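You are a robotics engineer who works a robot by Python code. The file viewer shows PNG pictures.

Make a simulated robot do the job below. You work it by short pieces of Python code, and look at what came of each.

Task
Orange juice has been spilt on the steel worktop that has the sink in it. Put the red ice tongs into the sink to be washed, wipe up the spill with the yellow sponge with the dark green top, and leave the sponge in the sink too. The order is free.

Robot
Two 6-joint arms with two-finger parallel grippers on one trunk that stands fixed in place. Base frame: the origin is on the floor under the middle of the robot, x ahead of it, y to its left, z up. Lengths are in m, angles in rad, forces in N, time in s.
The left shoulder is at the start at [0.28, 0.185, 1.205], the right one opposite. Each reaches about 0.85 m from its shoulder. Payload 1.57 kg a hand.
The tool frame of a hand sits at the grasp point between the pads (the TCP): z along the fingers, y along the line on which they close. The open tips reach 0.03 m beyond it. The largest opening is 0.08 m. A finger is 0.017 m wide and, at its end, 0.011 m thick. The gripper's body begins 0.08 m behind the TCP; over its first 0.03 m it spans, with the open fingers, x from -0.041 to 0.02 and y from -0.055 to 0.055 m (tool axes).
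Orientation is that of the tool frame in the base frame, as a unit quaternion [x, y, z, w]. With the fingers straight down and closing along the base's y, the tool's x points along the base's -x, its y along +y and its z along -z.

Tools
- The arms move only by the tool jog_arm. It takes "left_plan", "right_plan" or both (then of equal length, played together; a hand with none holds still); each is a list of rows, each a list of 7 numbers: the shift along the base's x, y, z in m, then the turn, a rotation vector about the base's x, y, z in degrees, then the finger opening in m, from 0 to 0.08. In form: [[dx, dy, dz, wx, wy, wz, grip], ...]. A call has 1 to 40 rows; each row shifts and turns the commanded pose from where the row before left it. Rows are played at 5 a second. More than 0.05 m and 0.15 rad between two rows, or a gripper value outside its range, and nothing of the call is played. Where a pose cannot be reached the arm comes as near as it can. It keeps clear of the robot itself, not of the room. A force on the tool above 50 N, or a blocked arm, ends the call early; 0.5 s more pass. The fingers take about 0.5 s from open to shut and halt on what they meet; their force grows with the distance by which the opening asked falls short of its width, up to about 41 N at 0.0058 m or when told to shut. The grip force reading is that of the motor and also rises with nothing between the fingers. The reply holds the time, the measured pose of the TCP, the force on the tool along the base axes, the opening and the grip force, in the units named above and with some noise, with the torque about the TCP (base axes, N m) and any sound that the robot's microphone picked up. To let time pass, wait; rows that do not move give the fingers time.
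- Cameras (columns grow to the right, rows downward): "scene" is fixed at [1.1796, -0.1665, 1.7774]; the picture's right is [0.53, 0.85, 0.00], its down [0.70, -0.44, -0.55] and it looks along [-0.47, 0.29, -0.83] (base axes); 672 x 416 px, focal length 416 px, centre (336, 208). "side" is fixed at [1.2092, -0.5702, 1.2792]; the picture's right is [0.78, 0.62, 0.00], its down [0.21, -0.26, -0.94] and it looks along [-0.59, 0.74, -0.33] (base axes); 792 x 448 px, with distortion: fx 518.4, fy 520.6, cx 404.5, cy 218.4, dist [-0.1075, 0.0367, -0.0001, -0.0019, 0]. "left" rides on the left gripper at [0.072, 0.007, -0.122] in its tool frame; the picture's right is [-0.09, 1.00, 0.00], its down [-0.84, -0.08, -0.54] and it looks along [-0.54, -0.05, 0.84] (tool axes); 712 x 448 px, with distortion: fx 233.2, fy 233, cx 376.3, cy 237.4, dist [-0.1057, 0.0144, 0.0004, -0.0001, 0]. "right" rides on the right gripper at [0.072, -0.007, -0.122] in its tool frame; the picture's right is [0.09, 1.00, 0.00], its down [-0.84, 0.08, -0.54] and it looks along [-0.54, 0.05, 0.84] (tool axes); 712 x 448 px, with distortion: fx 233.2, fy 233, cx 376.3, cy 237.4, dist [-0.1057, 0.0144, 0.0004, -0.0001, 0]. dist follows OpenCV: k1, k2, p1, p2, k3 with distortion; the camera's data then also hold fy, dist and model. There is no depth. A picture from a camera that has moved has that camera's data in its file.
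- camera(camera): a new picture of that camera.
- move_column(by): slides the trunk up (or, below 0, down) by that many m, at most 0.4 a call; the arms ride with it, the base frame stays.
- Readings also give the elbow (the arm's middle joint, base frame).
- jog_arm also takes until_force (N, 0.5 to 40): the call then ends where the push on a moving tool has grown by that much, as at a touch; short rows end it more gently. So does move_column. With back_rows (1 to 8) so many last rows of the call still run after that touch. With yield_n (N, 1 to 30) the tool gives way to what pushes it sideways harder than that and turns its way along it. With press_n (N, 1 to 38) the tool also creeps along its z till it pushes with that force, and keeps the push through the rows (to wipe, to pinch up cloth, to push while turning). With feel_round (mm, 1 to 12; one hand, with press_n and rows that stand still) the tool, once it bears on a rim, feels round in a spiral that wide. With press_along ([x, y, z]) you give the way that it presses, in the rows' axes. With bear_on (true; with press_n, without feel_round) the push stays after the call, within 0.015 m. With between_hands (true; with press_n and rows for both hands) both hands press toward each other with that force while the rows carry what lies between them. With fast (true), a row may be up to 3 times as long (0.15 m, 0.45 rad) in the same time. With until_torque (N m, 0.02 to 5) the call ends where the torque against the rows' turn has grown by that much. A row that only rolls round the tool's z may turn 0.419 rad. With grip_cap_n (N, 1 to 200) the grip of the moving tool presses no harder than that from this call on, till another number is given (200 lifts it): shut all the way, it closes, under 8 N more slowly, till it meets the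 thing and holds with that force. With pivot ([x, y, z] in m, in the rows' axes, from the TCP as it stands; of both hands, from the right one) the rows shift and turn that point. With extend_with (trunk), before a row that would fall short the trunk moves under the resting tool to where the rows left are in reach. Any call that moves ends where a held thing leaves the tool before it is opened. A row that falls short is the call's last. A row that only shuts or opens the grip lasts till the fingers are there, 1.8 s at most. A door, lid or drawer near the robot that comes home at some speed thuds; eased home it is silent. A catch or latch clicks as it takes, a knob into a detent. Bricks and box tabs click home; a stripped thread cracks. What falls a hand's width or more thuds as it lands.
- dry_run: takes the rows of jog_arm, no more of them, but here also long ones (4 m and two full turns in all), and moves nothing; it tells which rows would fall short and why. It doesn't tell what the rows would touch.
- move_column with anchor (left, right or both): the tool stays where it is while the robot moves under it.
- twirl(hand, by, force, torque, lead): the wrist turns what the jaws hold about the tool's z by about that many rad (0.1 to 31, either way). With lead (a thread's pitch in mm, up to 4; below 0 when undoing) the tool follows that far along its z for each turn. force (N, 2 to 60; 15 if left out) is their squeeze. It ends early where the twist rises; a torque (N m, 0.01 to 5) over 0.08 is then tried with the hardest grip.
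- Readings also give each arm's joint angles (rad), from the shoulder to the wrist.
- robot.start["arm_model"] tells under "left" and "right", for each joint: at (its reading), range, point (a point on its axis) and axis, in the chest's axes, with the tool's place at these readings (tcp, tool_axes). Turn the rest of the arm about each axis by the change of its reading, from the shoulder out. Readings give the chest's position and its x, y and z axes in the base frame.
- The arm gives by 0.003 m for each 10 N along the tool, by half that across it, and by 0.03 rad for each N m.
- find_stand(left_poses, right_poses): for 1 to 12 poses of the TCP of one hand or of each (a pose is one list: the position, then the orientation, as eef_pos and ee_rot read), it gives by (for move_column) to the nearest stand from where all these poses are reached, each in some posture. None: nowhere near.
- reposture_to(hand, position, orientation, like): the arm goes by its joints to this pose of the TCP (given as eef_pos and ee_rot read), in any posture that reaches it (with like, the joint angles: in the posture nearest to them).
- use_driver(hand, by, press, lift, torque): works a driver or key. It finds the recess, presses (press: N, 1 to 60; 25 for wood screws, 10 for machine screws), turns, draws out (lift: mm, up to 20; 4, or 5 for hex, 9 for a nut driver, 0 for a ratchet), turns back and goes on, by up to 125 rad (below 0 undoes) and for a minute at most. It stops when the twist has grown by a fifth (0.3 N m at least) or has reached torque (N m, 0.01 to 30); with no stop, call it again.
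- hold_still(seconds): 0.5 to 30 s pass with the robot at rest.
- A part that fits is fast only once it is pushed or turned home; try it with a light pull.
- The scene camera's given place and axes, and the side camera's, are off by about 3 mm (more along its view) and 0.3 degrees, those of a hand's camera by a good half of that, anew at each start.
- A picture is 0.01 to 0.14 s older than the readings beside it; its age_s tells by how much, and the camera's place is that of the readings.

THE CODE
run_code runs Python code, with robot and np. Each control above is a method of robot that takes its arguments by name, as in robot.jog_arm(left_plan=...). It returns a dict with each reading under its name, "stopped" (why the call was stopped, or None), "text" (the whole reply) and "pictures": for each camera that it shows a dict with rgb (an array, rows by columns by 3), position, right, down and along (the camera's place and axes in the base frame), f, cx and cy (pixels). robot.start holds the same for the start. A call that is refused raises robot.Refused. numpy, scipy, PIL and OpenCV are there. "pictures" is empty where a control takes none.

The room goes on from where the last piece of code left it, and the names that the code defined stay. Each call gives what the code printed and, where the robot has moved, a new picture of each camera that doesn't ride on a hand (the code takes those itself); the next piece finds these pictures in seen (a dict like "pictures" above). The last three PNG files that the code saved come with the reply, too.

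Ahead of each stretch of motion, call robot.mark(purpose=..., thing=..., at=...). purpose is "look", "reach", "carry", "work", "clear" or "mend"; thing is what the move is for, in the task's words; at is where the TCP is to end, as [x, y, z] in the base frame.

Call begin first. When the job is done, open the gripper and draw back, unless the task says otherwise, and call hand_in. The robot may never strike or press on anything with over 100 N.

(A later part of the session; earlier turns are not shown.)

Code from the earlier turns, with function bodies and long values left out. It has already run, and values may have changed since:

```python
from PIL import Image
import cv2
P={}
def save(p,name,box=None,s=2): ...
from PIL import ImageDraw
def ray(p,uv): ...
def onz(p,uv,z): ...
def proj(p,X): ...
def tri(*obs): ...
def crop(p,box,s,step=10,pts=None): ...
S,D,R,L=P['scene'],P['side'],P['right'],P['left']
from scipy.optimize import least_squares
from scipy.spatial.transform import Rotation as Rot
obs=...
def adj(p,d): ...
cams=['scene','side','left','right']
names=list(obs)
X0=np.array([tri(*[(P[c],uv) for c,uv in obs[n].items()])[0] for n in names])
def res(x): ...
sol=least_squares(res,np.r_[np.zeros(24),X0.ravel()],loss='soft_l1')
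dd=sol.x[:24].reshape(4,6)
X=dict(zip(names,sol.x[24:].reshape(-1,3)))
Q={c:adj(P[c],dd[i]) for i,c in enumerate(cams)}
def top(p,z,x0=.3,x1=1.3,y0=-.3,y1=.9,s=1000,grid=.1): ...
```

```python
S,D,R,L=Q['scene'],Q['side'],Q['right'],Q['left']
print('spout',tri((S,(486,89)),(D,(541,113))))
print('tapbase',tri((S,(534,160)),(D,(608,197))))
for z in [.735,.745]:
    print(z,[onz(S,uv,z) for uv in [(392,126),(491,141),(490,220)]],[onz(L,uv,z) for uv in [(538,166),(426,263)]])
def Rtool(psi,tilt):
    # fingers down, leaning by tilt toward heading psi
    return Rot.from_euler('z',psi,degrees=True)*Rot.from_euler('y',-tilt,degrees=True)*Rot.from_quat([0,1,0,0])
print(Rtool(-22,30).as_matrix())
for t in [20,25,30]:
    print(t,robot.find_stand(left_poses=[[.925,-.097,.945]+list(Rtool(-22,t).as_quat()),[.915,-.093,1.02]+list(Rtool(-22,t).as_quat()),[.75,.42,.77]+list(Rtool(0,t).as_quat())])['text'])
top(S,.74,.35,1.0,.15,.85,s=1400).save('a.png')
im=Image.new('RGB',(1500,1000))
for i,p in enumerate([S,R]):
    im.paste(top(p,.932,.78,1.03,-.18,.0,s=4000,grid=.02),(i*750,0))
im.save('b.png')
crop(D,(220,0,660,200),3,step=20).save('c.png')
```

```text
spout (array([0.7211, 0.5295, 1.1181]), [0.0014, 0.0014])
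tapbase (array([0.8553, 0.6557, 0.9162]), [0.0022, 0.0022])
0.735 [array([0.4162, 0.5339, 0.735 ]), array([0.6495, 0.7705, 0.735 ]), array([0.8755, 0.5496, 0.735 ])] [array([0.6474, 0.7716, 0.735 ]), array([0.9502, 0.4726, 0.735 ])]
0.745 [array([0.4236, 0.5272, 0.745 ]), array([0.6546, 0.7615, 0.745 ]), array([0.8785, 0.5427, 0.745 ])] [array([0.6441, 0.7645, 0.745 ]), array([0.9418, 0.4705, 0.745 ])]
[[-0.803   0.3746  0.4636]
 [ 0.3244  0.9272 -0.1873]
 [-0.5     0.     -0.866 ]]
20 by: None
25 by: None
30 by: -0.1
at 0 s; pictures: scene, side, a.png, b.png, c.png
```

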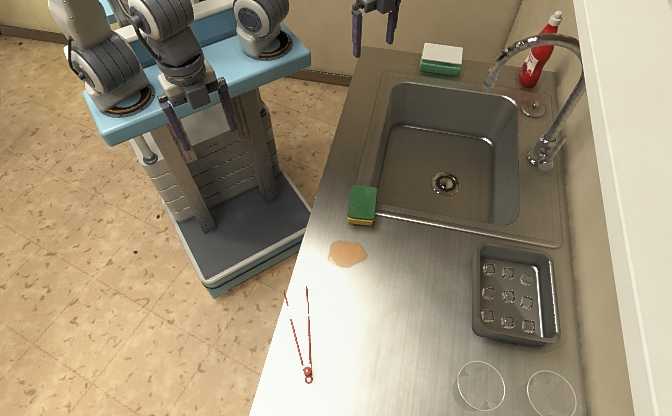

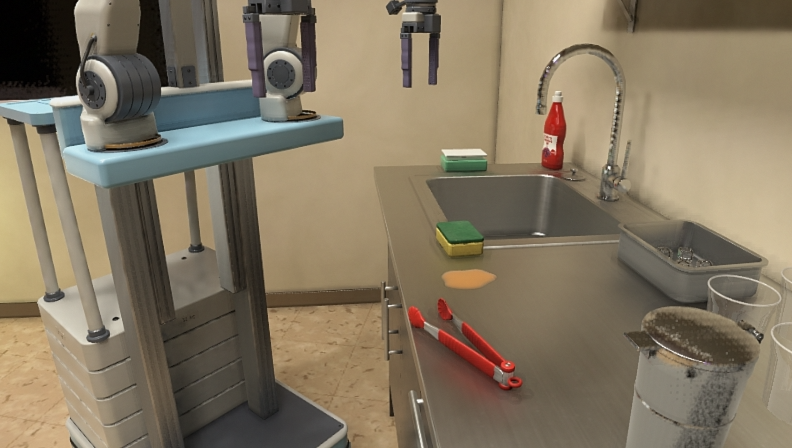

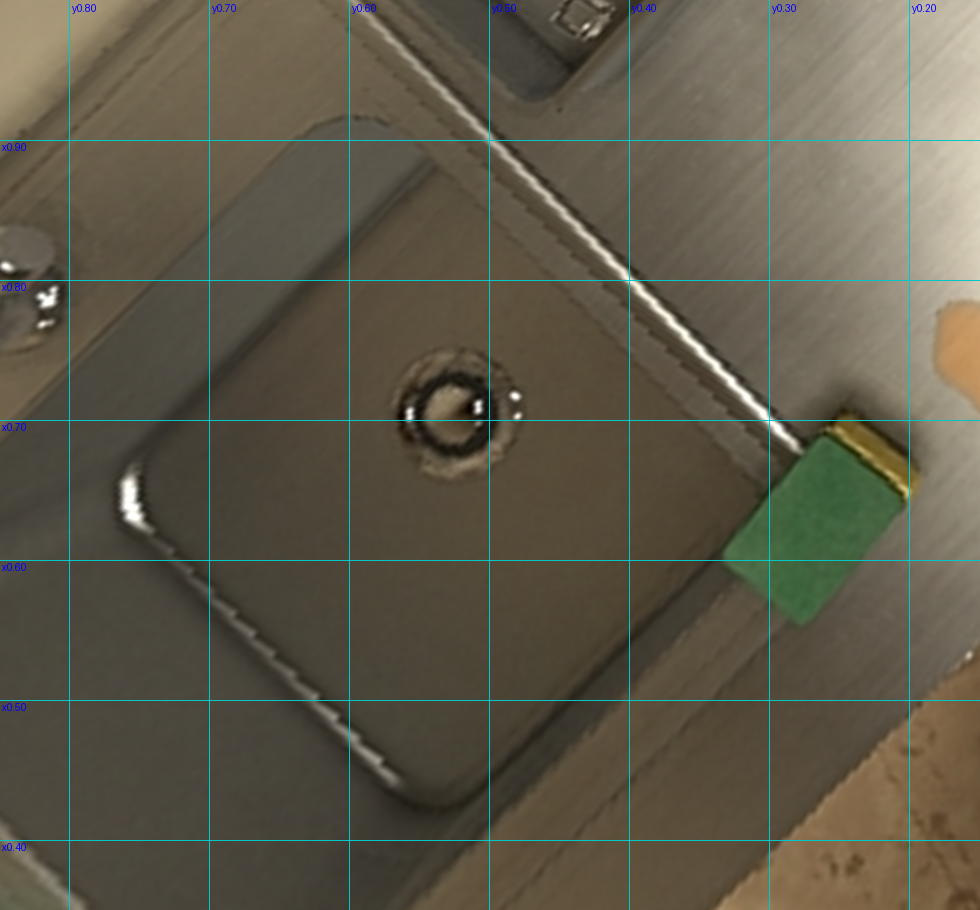

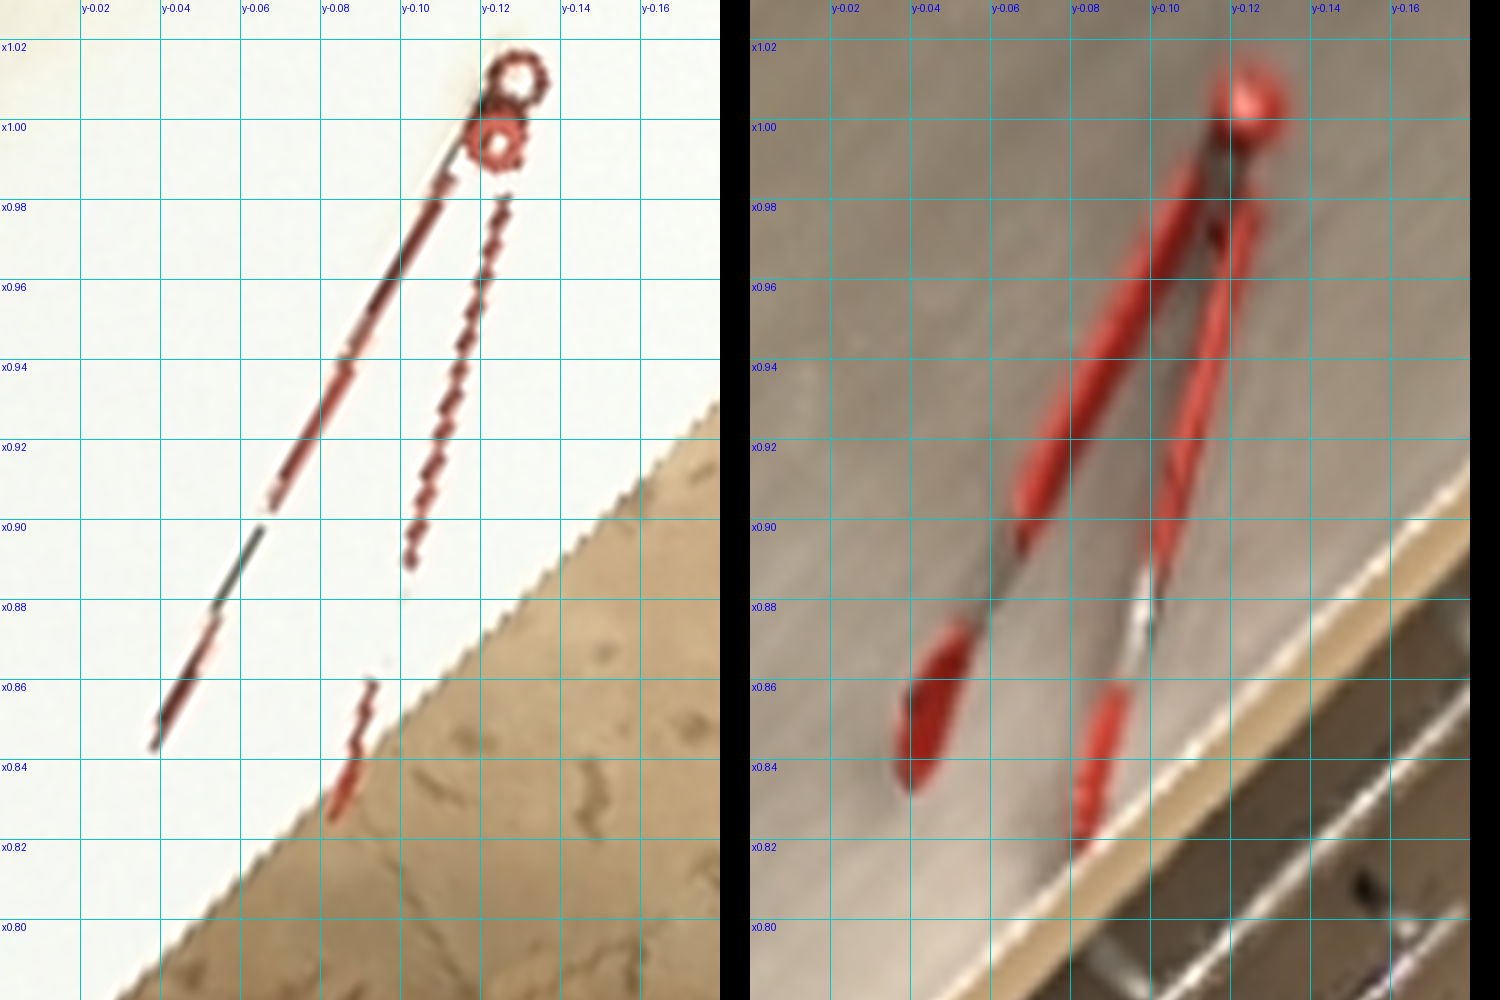

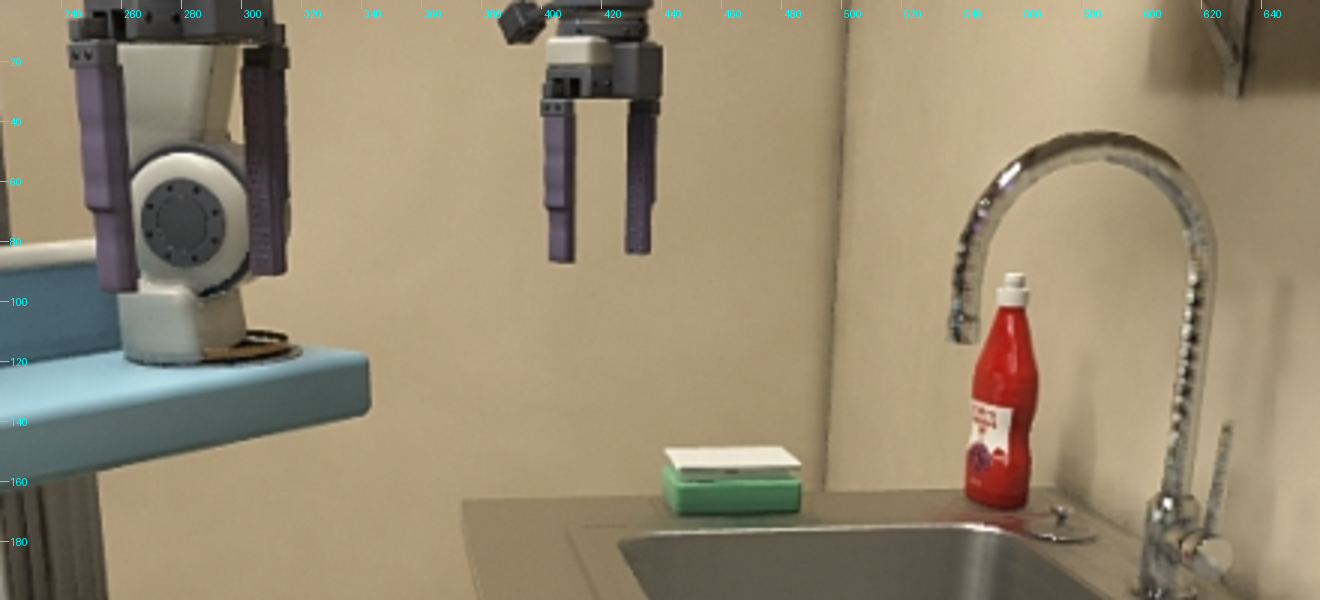

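```python
from scipy.interpolate import PchipInterpolator, CubicSpline
from scipy.spatial.transform import RotationSpline
def pose(r,h): return np.array(r[h+'_eef_pos']),Rot.from_quat(r[h+'_ee_rot'])
def row(p0,R0,p1,R1,g): return list(np.array(p1)-p0)+list((R1*R0.inv()).as_rotvec(degrees=True))+[float(g)]
def path(way,vmax=.04,wmax=7.,n=None,ease=(True,True)):
    # way: list of (x,y,z,psi,tilt,grip); smooth curve, eased
    W=np.array(way,float)
    d=np.maximum(np.linalg.norm(np.diff(W[:,:3],axis=0),axis=1)/vmax,np.linalg.norm(np.diff(W[:,3:5],axis=0),axis=1)/wmax)
    s=np.r_[0,np.cumsum(np.maximum(d,1e-3))]
    f=PchipInterpolator(s,W) 
    ss=np.linspace(0,s[-1],800);Wd=f(ss)
    dl=np.maximum(np.linalg.norm(np.diff(Wd[:,:3],axis=0),axis=1)/vmax,np.linalg.norm(np.diff(Wd[:,3:5],axis=0),axis=1)/wmax)
    l=np.r_[0,np.cumsum(dl+1e-9)]
    def prof(n):
        k=np.arange(n)+.5;v=np.ones(n)
        if ease[0]: v=np.minimum(v,k/2.5)
        if ease[1]: v=np.minimum(v,(n-k)/3.)
        return v
    if n is None:
        n=2
        while prof(n).sum()<l[-1]: n+=1
    v=prof(n);t=np.r_[0,np.cumsum(v)]/v.sum()*l[-1]
    return f(np.interp(t,l,ss))
def rows(Wp,start=None):
    out=[]
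    p0,R0=(Wp[0,:3],Rtool(*Wp[0,3:5])) if start is None else start
    for w in Wp[1:]:
        R1=Rtool(*w[3:5]);out.append([float(a) for a in row(p0,R0,w[:3],R1,min(.08,max(0,w[5])))]);p0,R0=w[:3],R1
    return out
st=robot.start
pl,Rl=pose(st,'left');pr,Rr=pose(st,'right')
for t in [25,30,35]:
    g=np.array([.915,-.092,.944])
    plan=[row(pl,Rl,g+[-.03,.012,.07],Rtool(-22,t),.08),row(g+[-.03,.012,.07],Rtool(-22,t),g,Rtool(-22,t),.08)]
    rp=[[-.08,-.24,0,0,0,0,.08],[0,0,0,0,0,0,.08]]
    print(t,robot.dry_run(left_plan=plan,right_plan=rp)['text'])
```

```text
25 every row is in reach
30 every row is in reach
35 every row is in reach
at 0 s; pictures: scene, side
```

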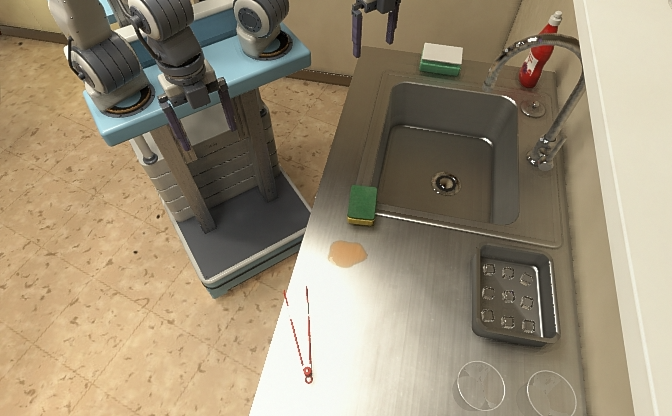

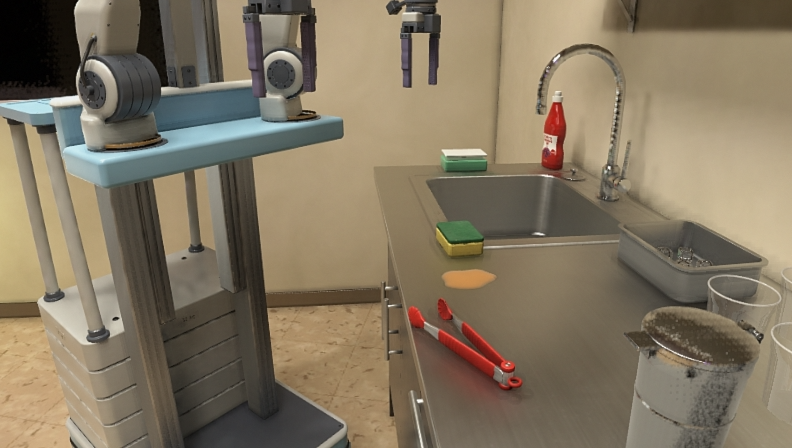

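```python
g=np.array([.921,-.0945,.944]);zt=Rtool(-21.5,30).as_matrix()[:,2]
pre=g-.07*zt
Wl=path([[*pl,0,0,.08],[.745,.10,1.125,-13,17,.07],[*pre,-21.5,30,.06]],vmax=.04)
Wr=path([[*pr,0,0,.08],[.53,-.31,pr[2],0,0,.08]],vmax=.04)
lp=rows(Wl,(pl,Rl));rp=rows(Wr,(pr,Rr));rp+= [[0,0,0,0,0,0,.08]]*(len(lp)-len(rp))
print(len(lp),len(Wr));d=robot.dry_run(left_plan=lp,right_plan=rp)['text'];print(d)
if 'every row' in d:
    robot.mark(purpose='reach',thing='red ice tongs',at=[float(a) for a in g])
    r=robot.jog_arm(left_plan=lp,right_plan=rp);print(r['text'])
    cur=Wl[-1].copy()
    L1=robot.camera(camera='left')['pictures']['left'];save(L1,'l.png')
```

```text
18 10
every row is in reach
time: 4.2
left_eef_pos: [0.8902, -0.0837, 1.006]
left_ee_rot: [0.179, 0.95, -0.049, 0.253]
left_wrist_force: [0.0, -0.5, -1.1]
left_moment: [-0.03, 0.03, 0.04]
left_width: 0.061
left_grip_force: 0.2
left_joint angles: [-0.422, 1.023, 0.0, 1.189, -0.058, 0.41, 0.098]
left_elbow: [0.5541, 0.0612, 1.3452]
right_eef_pos: [0.528, -0.309, 1.2296]
right_ee_rot: [0.001, 1.0, 0.0, 0.001]
right_wrist_force: [0.2, -0.6, -0.1]
right_moment: [-0.02, 0.02, 0.0]
right_width: 0.0801
right_grip_force: 0.1
right_joint angles: [0.464, -0.126, 0.0, 2.096, 0.0, 1.169, -0.463]
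right_elbow: [0.2774, -0.1827, 1.5358]
left joints allow a turn about the tool's z of: [3.142, -2.793]
right joints allow a turn about the tool's z of: [3.491, -2.443]
trunk travel left (down, up): [-0.8, 0.19]
chest position: [0.2785, 0.0011, 1.2046]
chest axes: [[1.0, 0.0, -0.0001], [0.0, 1.0, 0.0001], [0.0001, -0.0001, 1.0]]
at 4 s; pictures: scene, side, l.png
```

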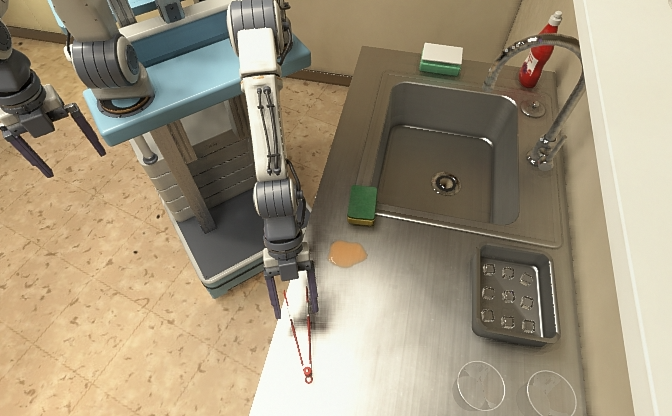

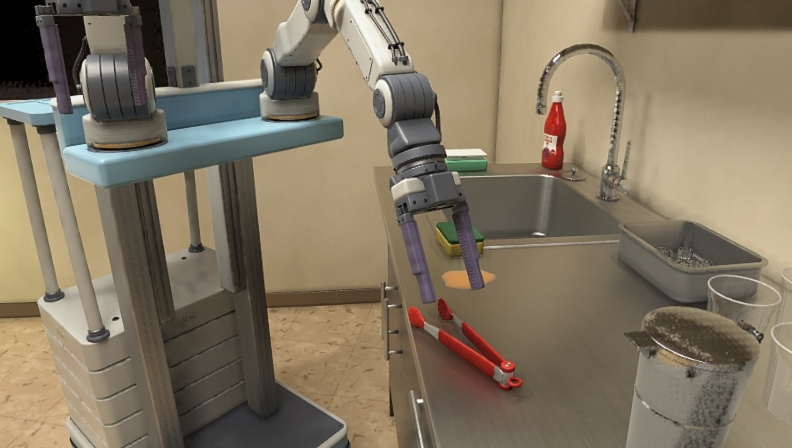

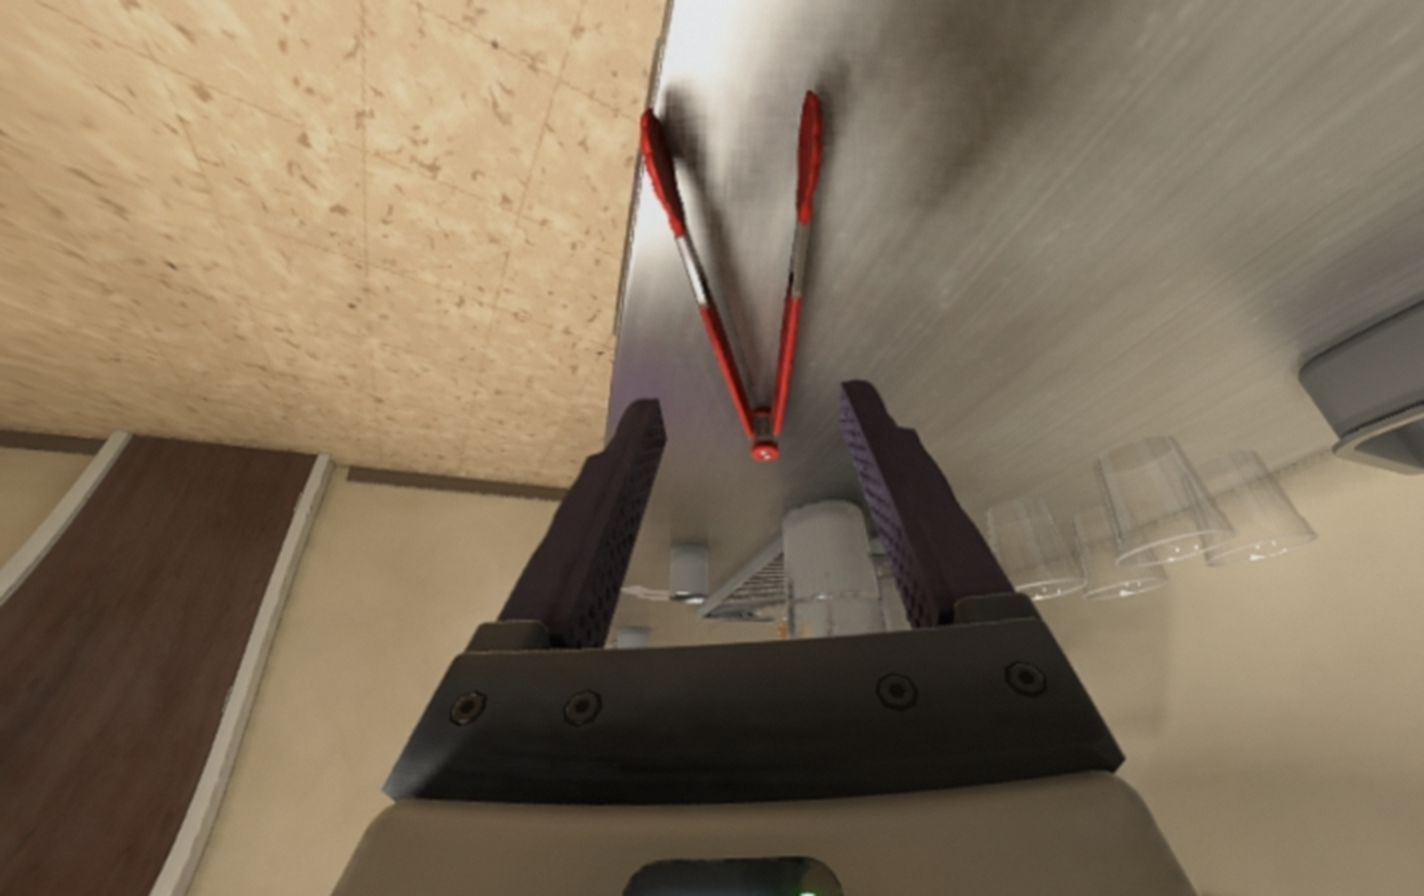

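```python
print({a:b for a,b in L1.items() if a!='rgb'})
print('hinge',tri((S,(306.8,370)),(D,(507,364)),(L1,(382.5,226.5))))
print('tipA',tri((S,(284,289.5)),(L1,(324,55))))
print('tipB',tri((S,(306.2,285.5)),(L1,(405.5,45.5))))
for uv in [(324,55),(405.5,45.5)]: print(onz(L1,uv,.924))
print(onz(L1,(382.5,226.5),.938))
top(L1,.93,.78,1.03,-.18,.0,s=4000,grid=.02).save('a.png')
# fingertip check in fixed cameras
p,Rm=pose(r,'left')
tips=[p+Rm.apply([sx*.0085,sy*(.0305+k),.03]) for sx in (-1,1) for sy in (-1,1) for k in (0,.011)]
D1=adj(seen['side'],dd[1]);S1=adj(seen['scene'],dd[0])
crop(D1,(395,230,535,400),7,pts=tips).save('b.png')
crop(S1,(255,270,335,335),10,pts=tips).save('c.png')
```

```text
{'position': array([ 0.7775, -0.0326,  1.075 ]), 'right': array([0.4359, 0.8988, 0.0446]), 'down': array([ 0.3961, -0.2361,  0.8874]), 'along': array([ 0.8081, -0.3692, -0.459 ]), 'f': 233.2, 'cx': 376.3, 'cy': 237.4, 'fy': 233.0, 'dist': array([-0.1057,  0.0144,  0.0004, -0.0001,  0.    ]), 'model': 'radial', 'age_s': 0.039}
hinge (array([ 0.9955, -0.1241,  0.9385]), [0.0001, 0.0007, 0.0007])
tipA (array([ 0.8223, -0.081 ,  0.9249]), [0.0008, 0.0008])
tipB (array([ 0.8396, -0.0367,  0.9247]), [0.0003, 0.0003])
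[ 0.823  -0.0805  0.924 ]
[ 0.8398 -0.037   0.924 ]
[ 0.9973 -0.1243  0.938 ]
at 4 s; pictures: a.png, b.png, c.png
```

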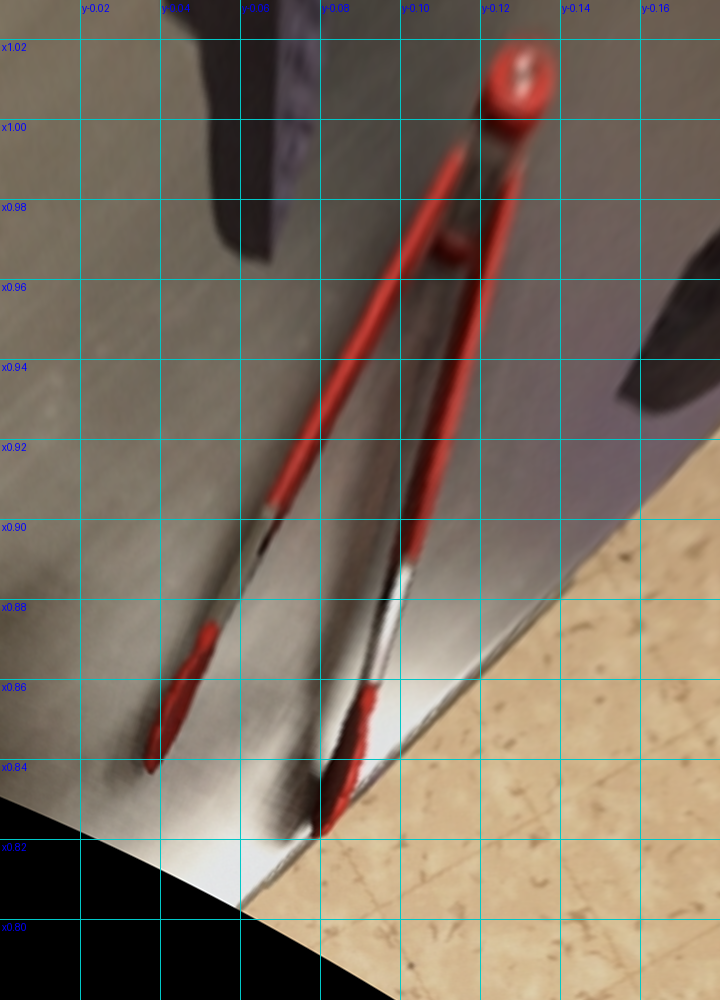

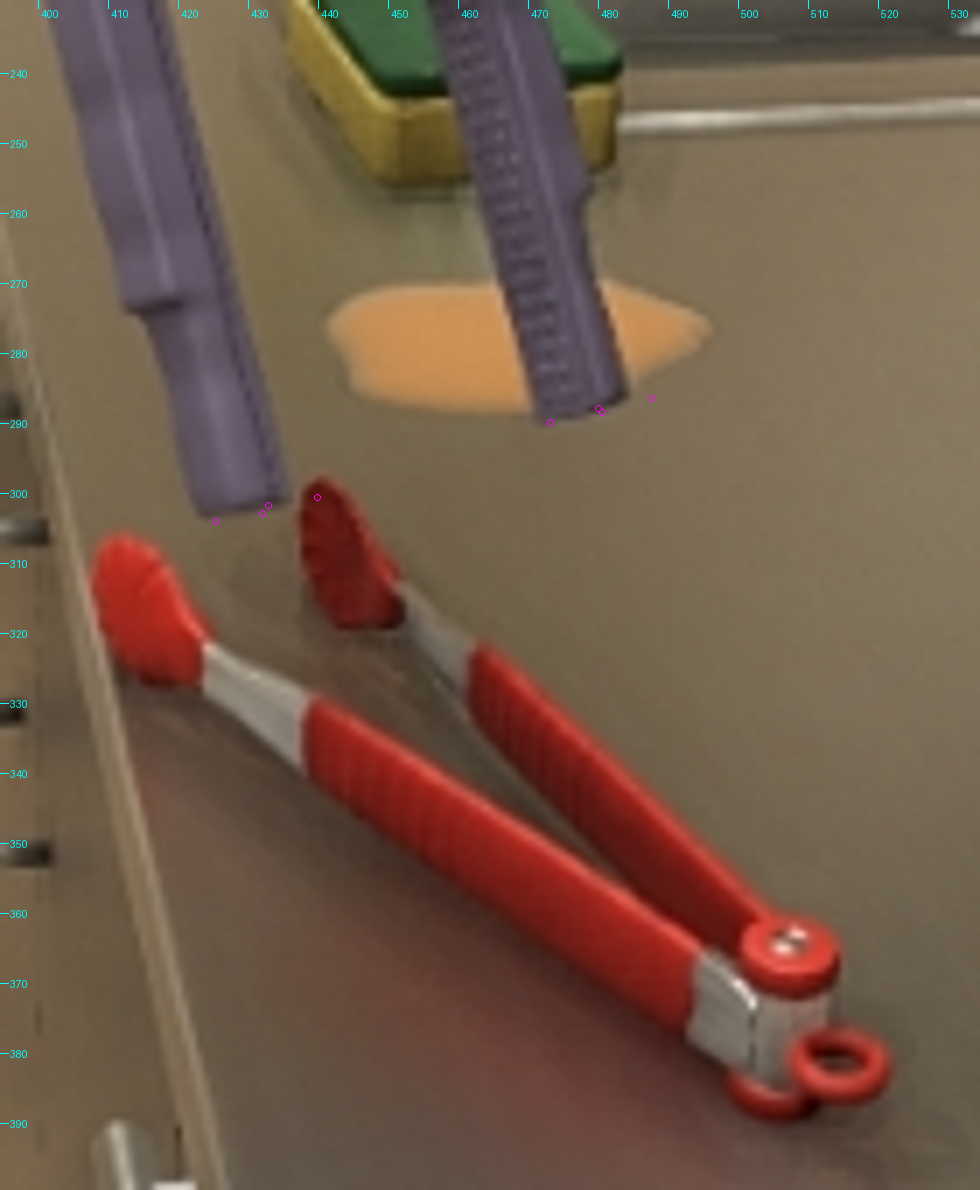

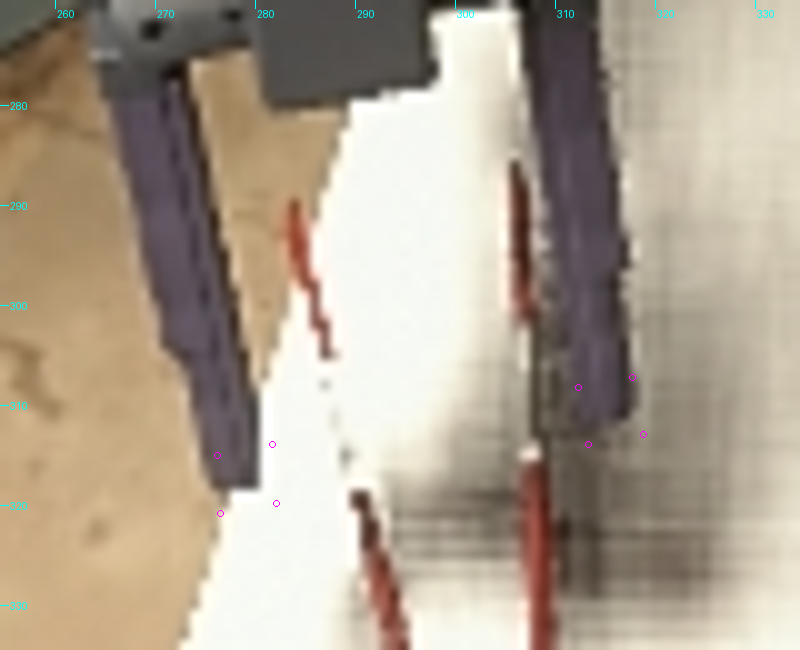

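```python
g=np.array([.920,-.0935,.9445])
Wl=path([cur,[*g,-21.5,30,.055]],vmax=.022)
lp=rows(Wl)
r=robot.jog_arm(left_plan=lp);cur=Wl[-1].copy()
def brief(r,h='left'): print(r['time'],r['stopped'],r[h+'_eef_pos'],'F',r[h+'_wrist_force'],'M',r[h+'_moment'],'w',r[h+'_width'],'gf',r[h+'_grip_force'],'chest',r['chest position'][2])
brief(r)
if r['stopped'] is None and abs(r['left_wrist_force'][2])<4:
    r=robot.jog_arm(left_plan=[[0,0,0,0,0,0,0.0]],grip_cap_n=22);cur[5]=0;print(r['text'])
L2=robot.camera(camera='left')['pictures']['left'];save(L2,'l.png')
```

```text
6.1 None [0.92, -0.0946, 0.9456] F [-0.4, -1.2, 0.2] M [-0.04, 0.0, 0.0] w 0.0551 gf 0.1 chest 1.2046
time: 9.6
left_eef_pos: [0.9199, -0.0948, 0.9454]
left_ee_rot: [0.182, 0.949, -0.048, 0.255]
left_wrist_force: [0.2, -0.2, -0.5]
left_mean force: [-0.07, 0.06, 0.23]
left_moment: [-0.01, 0.0, 0.02]
left_width: 0.0131
left_grip_force: 19.5
left_joint angles: [-0.419, 1.258, 0.0, 0.901, -0.051, 0.459, 0.08]
left_elbow: [0.5745, 0.0535, 1.2737]
right_eef_pos: [0.5281, -0.3089, 1.2296]
right_ee_rot: [0.001, 1.0, 0.0, 0.0]
right_wrist_force: [0.4, 0.1, -0.3]
right_mean force: [0.06, -0.07, -0.03]
right_moment: [0.03, 0.04, 0.0]
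right_width: 0.0801
right_grip_force: 0.0
right_joint angles: [0.464, -0.126, 0.0, 2.096, 0.0, 1.169, -0.463]
right_elbow: [0.2774, -0.1827, 1.5358]
left joints allow a turn about the tool's z of: [2.967, -2.967]
trunk travel left (down, up): [-0.8, 0.19]
chest position: [0.2786, 0.0011, 1.2045]
chest axes: [[1.0, 0.0, -0.0001], [0.0, 1.0, 0.0001], [0.0001, -0.0001, 1.0]]
at 10 s; pictures: scene, side, l.png
```

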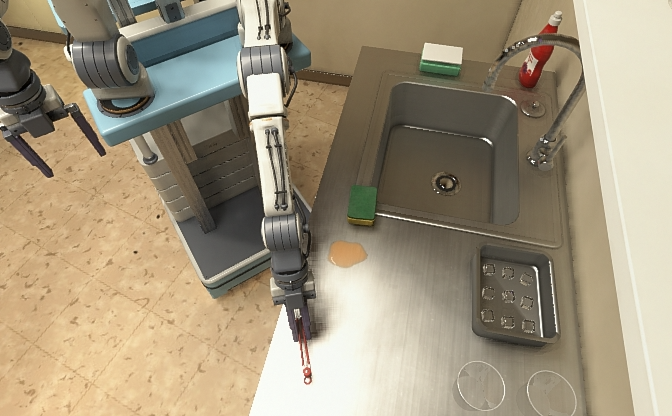

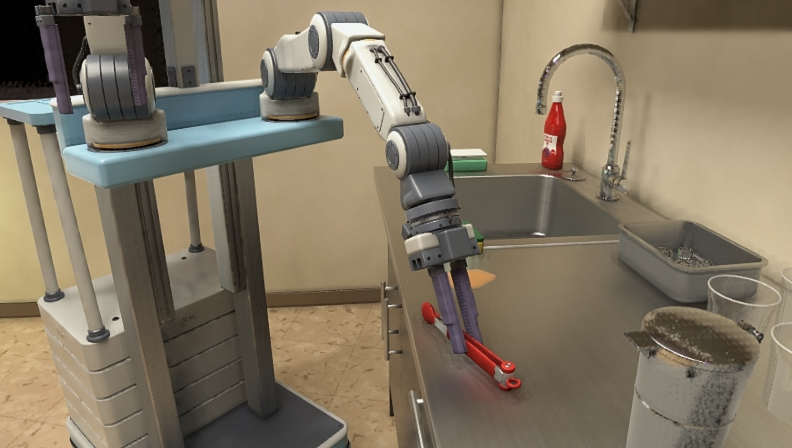

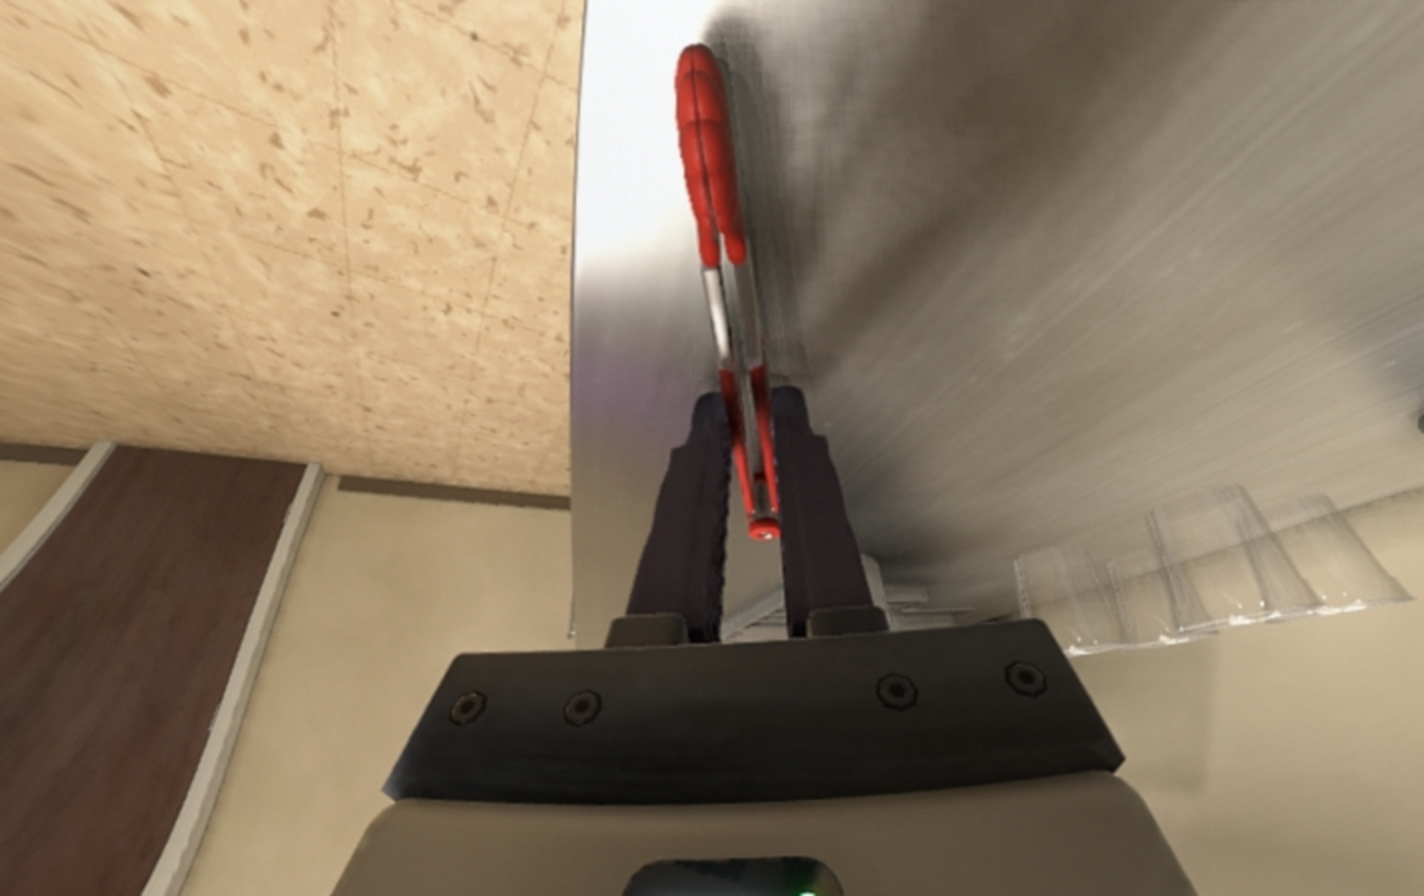

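```python
AM=robot.start['arm_model']['left'];chest=np.array([.2785,.0011,1.2046])
def fk(q,ch=chest):
    Rm=np.eye(3);t=np.zeros(3);pts=[]
    for i in range(7):
        a=np.array(AM['axis'][i]);p=np.array(AM['point'][i]);pts.append(Rm@p+t+ch)
        if np.linalg.norm(a)<.5: continue
        Ri=Rot.from_rotvec(a/np.linalg.norm(a)*(q[i]-AM['at'][i])).as_matrix()
        t=t+Rm@(p-Ri@p);Rm=Rm@Ri
    return Rm@np.array(AM['tcp'])+t+ch,Rot.from_matrix(Rm@np.array(AM['tool_axes']).T),pts
def ik(p,R_,q0,ch=chest):
    def f(q):
        a,b,_=fk(q,ch);return np.r_[(a-p)*10,(b*R_.inv()).as_rotvec(),(q-q0)*1e-3]
    return least_squares(f,q0).x
def uv_(p): return np.array([(p[0]-p[1]),(p[0]+p[1])])/2**.5
def check(Wp,q0,ch=chest):
    q=np.array(q0)
    for w in Wp:
        Rm=Rtool(*w[3:5]);q=ik(w[:3],Rm,q,ch);p,_,pts=fk(q,ch)
        cam=w[:3]+Rm.apply([.072,.007,-.122])
        seg=[w[:3]+(pts[5]-w[:3])*s for s in np.linspace(0,1,10)]+[pts[5]+(pts[3]-pts[5])*s for s in np.linspace(0,1,10)]
        tap=[np.array([.721,.53,z]) for z in np.linspace(1.118,1.24,8)]
        dt=min(np.linalg.norm(a-b) for a in seg for b in tap)
        print(np.round(w[:5],3),'q',np.round(q[[0,1,3,4,5,6]],2),'cam uvz',np.round(np.r_[uv_(cam),cam[2]],3),'tap %.3f'%dt,'err %.3f'%np.linalg.norm(p-w[:3]))
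    return q
print(fk(r['left_joint angles'])[0])
Wc=path([cur,[.908,-.078,1.0,-21.5,30,0],[.835,.15,1.04,-18,30,0],[.755,.385,1.0,-12,30,0],[.752,.42,.90,-10,30,0],[.752,.425,.80,-10,30,0]],vmax=.036)
check(Wc,r['left_joint angles'])
print(robot.dry_run(left_plan=rows(Wc)+[[0,0,-.035,0,0,0,0]])['text'])
```

```text
[ 0.9184 -0.0933  0.9452]
[  0.92   -0.094   0.944 -21.5    30.   ] q [-0.42  1.27  0.88 -0.05  0.47  0.08] cam uvz [0.601 0.542 1.014] tap 0.498 err 0.000
[  0.919  -0.093   0.952 -21.5    30.   ] q [-0.42  1.25  0.9  -0.05  0.47  0.08] cam uvz [0.599 0.541 1.021] tap 0.498 err 0.000
[  0.915  -0.089   0.973 -21.5    30.   ] q [-0.41  1.18  0.96 -0.04  0.47  0.07] cam uvz [0.594 0.542 1.042] tap 0.499 err 0.000
[  0.906  -0.074   1.003 -21.492  30.   ] q [-0.4   1.07  1.09 -0.02  0.45  0.04] cam uvz [0.577 0.545 1.073] tap 0.498 err 0.000
[  0.893  -0.044   1.016 -21.197  30.   ] q [-0.35  0.97  1.26  0.02  0.39 -0.03] cam uvz [0.547 0.557 1.086] tap 0.487 err 0.000
[  0.882  -0.01    1.025 -20.74   30.   ] q [-0.3   0.9   1.39  0.09  0.34 -0.13] cam uvz [0.516 0.572 1.094] tap 0.471 err 0.000
[  0.872   0.024   1.031 -20.216  30.   ] q [-0.25  0.83  1.49  0.18  0.3  -0.26] cam uvz [0.485 0.588 1.1  ] tap 0.450 err 0.000
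[  0.862   0.058   1.035 -19.651  30.   ] q [-0.19  0.78  1.58  0.3   0.27 -0.42] cam uvz [0.454 0.604 1.105] tap 0.425 err 0.000
[  0.853   0.093   1.038 -19.055  30.   ] q [-0.12  0.74  1.66  0.43  0.25 -0.61] cam uvz [0.423 0.621 1.108] tap 0.397 err 0.000
[  0.842   0.127   1.04  -18.433  30.   ] q [-0.05  0.71  1.72  0.58  0.24 -0.81] cam uvz [0.392 0.636 1.109] tap 0.367 err 0.000
[  0.831   0.161   1.04  -17.782  30.   ] q [ 0.02  0.68  1.78  0.73  0.25 -1.01] cam uvz [0.361 0.652 1.11 ] tap 0.334 err 0.000
[  0.819   0.195   1.039 -17.089  30.   ] q [ 0.1   0.66  1.83  0.87  0.25 -1.2 ] cam uvz [0.329 0.666 1.108] tap 0.302 err 0.000
[  0.807   0.229   1.036 -16.355  30.   ] q [ 0.17  0.65  1.86  0.98  0.27 -1.37] cam uvz [0.297 0.679 1.106] tap 0.271 err 0.000
[  0.794   0.262   1.032 -15.58   30.   ] q [ 0.26  0.64  1.89  1.06  0.29 -1.51] cam uvz [0.265 0.693 1.102] tap 0.240 err 0.000
[  0.782   0.296   1.027 -14.756  30.   ] q [ 0.34  0.65  1.9   1.12  0.32 -1.63] cam uvz [0.234 0.706 1.097] tap 0.211 err 0.000
[  0.77    0.329   1.021 -13.866  30.   ] q [ 0.42  0.67  1.9   1.15  0.34 -1.72] cam uvz [0.203 0.719 1.09 ] tap 0.183 err 0.000
[  0.76    0.362   1.011 -12.865  30.   ] q [ 0.5   0.7   1.89  1.17  0.37 -1.79] cam uvz [0.173 0.734 1.081] tap 0.155 err 0.000
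[  0.754   0.392   0.993 -11.654  30.   ] q [ 0.56  0.76  1.85  1.2   0.38 -1.86] cam uvz [0.149 0.749 1.062] tap 0.129 err 0.000
[  0.753   0.407   0.96  -10.755  30.   ] q [ 0.59  0.85  1.81  1.32  0.37 -2.01] cam uvz [0.139 0.757 1.03 ] tap 0.120 err 0.000
[  0.752   0.416   0.925 -10.171  30.   ] q [ 0.6   0.94  1.77  1.45  0.36 -2.16] cam uvz [0.132 0.761 0.995] tap 0.119 err 0.000
[  0.752   0.421   0.89  -10.     30.   ] q [ 0.61  1.04  1.72  1.58  0.36 -2.29] cam uvz [0.129 0.764 0.959] tap 0.124 err 0.000
[  0.752   0.423   0.854 -10.     30.   ] q [ 0.62  1.14  1.66  1.68  0.37 -2.41] cam uvz [0.127 0.766 0.924] tap 0.137 err 0.000
[  0.752   0.425   0.824 -10.     30.   ] q [ 0.62  1.22  1.61  1.75  0.37 -2.48] cam uvz [0.126 0.767 0.894] tap 0.148 err 0.000
[  0.752   0.425   0.806 -10.     30.   ] q [ 0.62  1.27  1.57  1.78  0.37 -2.52] cam uvz [0.126 0.767 0.876] tap 0.155 err 0.000
[  0.752   0.425   0.8   -10.     30.   ] q [ 0.62  1.29  1.55  1.79  0.37 -2.53] cam uvz [0.126 0.767 0.87 ] tap 0.157 err 0.000
every row is in reach
at 10 s; pictures: scene, side
```

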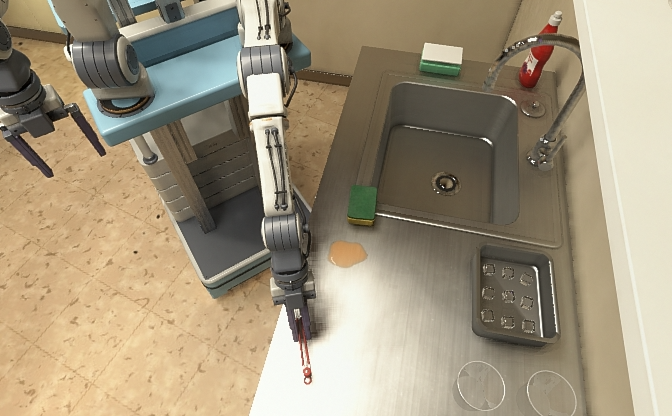

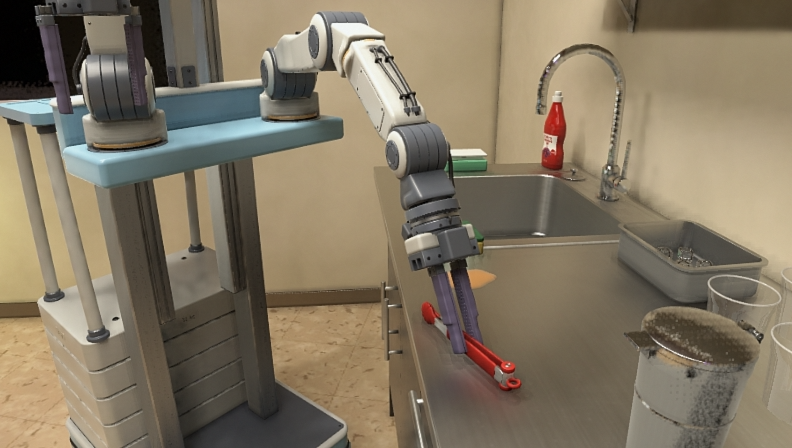

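```python
Wc=path([cur,[.908,-.078,1.0,-21.5,30,0],[.825,.15,1.035,-20,30,0],[.738,.37,1.005,-17,30,0],[.735,.412,.91,-15,30,0],[.735,.42,.795,-15,30,0]],vmax=.034)
check(Wc[-10:],[ 0.34,0.65,0,1.9,1.12,0.32,-1.63])
d=robot.dry_run(left_plan=rows(Wc)+[[0,0,-.035,0,0,0,0]])['text'];print(d)
if 'every row' in d:
    robot.mark(purpose='carry',thing='red ice tongs',at=[.735,.42,.772])
    r=robot.jog_arm(left_plan=rows(Wc));cur=Wc[-1].copy();print(r['text'])
    L3=robot.camera(camera='left')['pictures']['left'];save(L3,'l.png')
```

```text
[  0.743   0.346   1.013 -17.564  30.   ] q [ 0.5   0.66  1.95  1.21  0.39 -1.92] cam uvz [0.168 0.72  1.083] tap 0.169 err 0.000
[  0.737   0.376   1.001 -16.799  30.   ] q [ 0.56  0.71  1.92  1.21  0.42 -1.96] cam uvz [0.144 0.735 1.07 ] tap 0.143 err 0.000
[  0.736   0.394   0.973 -15.955  30.   ] q [ 0.6   0.79  1.88  1.29  0.41 -2.07] cam uvz [0.131 0.745 1.043] tap 0.130 err 0.000
[  0.735   0.405   0.942 -15.31   30.   ] q [ 0.62  0.88  1.84  1.39  0.4  -2.19] cam uvz [0.123 0.751 1.012] tap 0.126 err 0.000
[  0.735   0.412   0.91  -15.     30.   ] q [ 0.63  0.97  1.8   1.49  0.4  -2.31] cam uvz [0.118 0.755 0.98 ] tap 0.128 err 0.000
[  0.735   0.416   0.877 -15.     30.   ] q [ 0.64  1.06  1.75  1.59  0.4  -2.42] cam uvz [0.115 0.758 0.947] tap 0.135 err 0.000
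[  0.735   0.418   0.844 -15.     30.   ] q [ 0.64  1.15  1.69  1.66  0.41 -2.5 ] cam uvz [0.114 0.76  0.914] tap 0.147 err 0.000
[  0.735   0.42    0.817 -15.     30.   ] q [ 0.65  1.23  1.63  1.71  0.41 -2.56] cam uvz [0.113 0.761 0.887] tap 0.157 err 0.000
[  0.735   0.42    0.8   -15.     30.   ] q [ 0.65  1.27  1.6   1.74  0.41 -2.59] cam uvz [0.112 0.761 0.87 ] tap 0.162 err 0.000
[  0.735   0.42    0.795 -15.     30.   ] q [ 0.65  1.29  1.59  1.74  0.41 -2.6 ] cam uvz [0.112 0.761 0.865] tap 0.164 err 0.000
every row is in reach
time: 15.4
left_eef_pos: [0.7344, 0.4173, 0.7957]
left_ee_rot: [0.127, 0.957, -0.031, 0.258]
left_wrist_force: [0.4, -0.4, -0.6]
left_moment: [0.02, 0.04, 0.02]
left_width: 0.0131
left_grip_force: 19.6
left_joint angles: [0.648, 1.286, 0.0, 1.597, 1.773, 0.414, -2.63]
left_elbow: [0.5406, 0.3821, 1.2645]
right_eef_pos: [0.528, -0.3088, 1.2296]
right_ee_rot: [0.001, 1.0, 0.0, 0.001]
right_wrist_force: [-0.3, 0.5, 0.1]
right_moment: [0.0, 0.02, -0.03]
right_width: 0.0801
right_grip_force: 0.0
right_joint angles: [0.464, -0.124, 0.0, 2.096, 0.0, 1.169, -0.463]
right_elbow: [0.2774, -0.1827, 1.5358]
left joints allow a turn about the tool's z of: [0.349, -5.585]
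trunk travel left (down, up): [-0.8, 0.19]
chest position: [0.2785, 0.0012, 1.2046]
chest axes: [[1.0, 0.0, -0.0001], [0.0, 1.0, 0.0], [0.0001, 0.0, 1.0]]
at 15 s; pictures: scene, side, l.png
```

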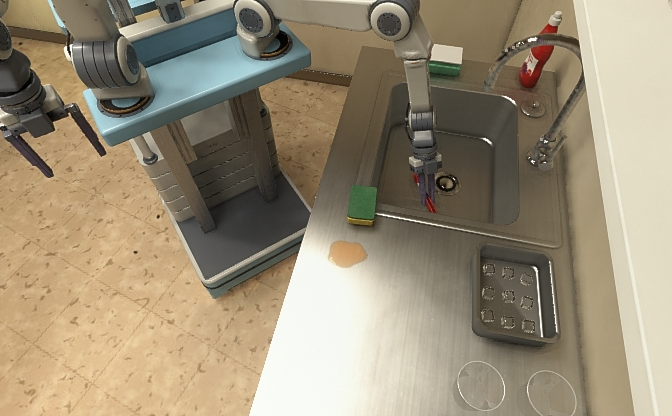

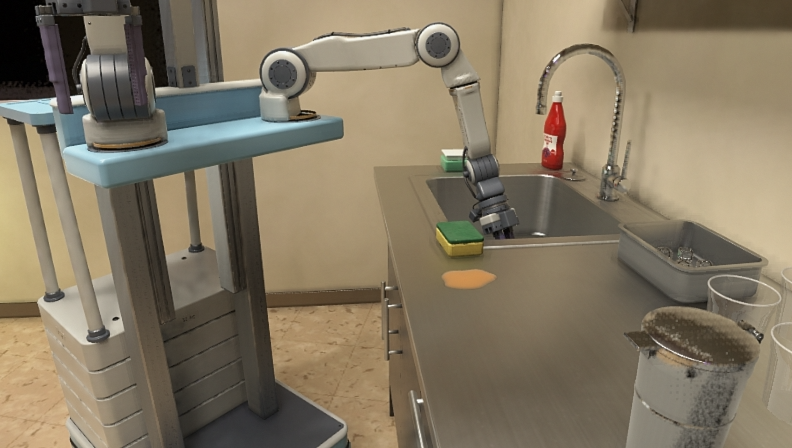

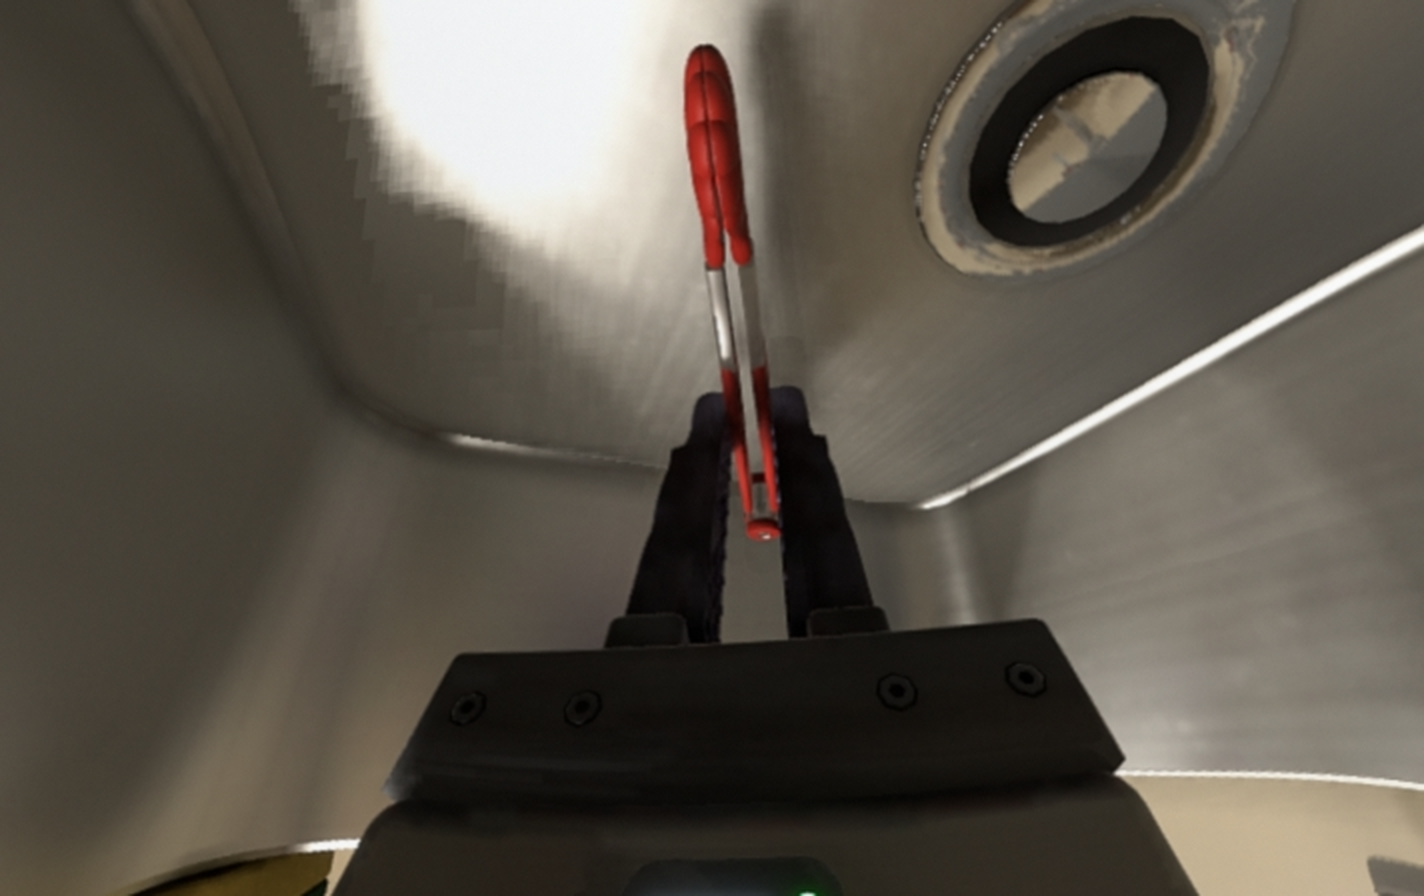

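```python
print('drain',tri((S,(445.5,183.5)),(L3,(545,68))))
r=robot.jog_arm(left_plan=[[0,0,-.004,0,0,0,0]]*9,until_force=2.5);print(r['text'])
L4=robot.camera(camera='left')['pictures']['left'];save(L4,'l.png')
```

```text
drain (array([0.7036, 0.528 , 0.7359]), [0.0011, 0.0011])
time: 17.4
left_eef_pos: [0.735, 0.4201, 0.7745]
left_ee_rot: [0.127, 0.957, -0.032, 0.261]
left_wrist_force: [-0.8, -0.2, 0.7]
left_moment: [-0.05, -0.12, -0.09]
left_width: 0.0131
left_grip_force: 19.7
left_joint angles: [0.653, 1.349, 0.0, 1.545, 1.789, 0.421, -2.655]
left_elbow: [0.5422, 0.3816, 1.246]
right_eef_pos: [0.5279, -0.3089, 1.2294]
right_ee_rot: [0.001, 1.0, 0.0, 0.0]
right_wrist_force: [0.2, 0.1, 0.5]
right_moment: [0.03, 0.03, -0.02]
right_width: 0.0801
right_grip_force: 0.1
right_joint angles: [0.464, -0.124, 0.0, 2.096, 0.0, 1.169, -0.463]
right_elbow: [0.2774, -0.1827, 1.5358]
left joints allow a turn about the tool's z of: [0.349, -5.585]
trunk travel left (down, up): [-0.8, 0.19]
chest position: [0.2784, 0.0012, 1.2045]
chest axes: [[1.0, 0.0, 0.0], [0.0, 1.0, 0.0], [0.0, 0.0, 1.0]]
stopped in row 8 (left hand): the force on the tool changed by as much as was asked; the commanded pose now lies on the row's line, as far along as the tool got
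at 17 s; pictures: scene, side, l.png
```

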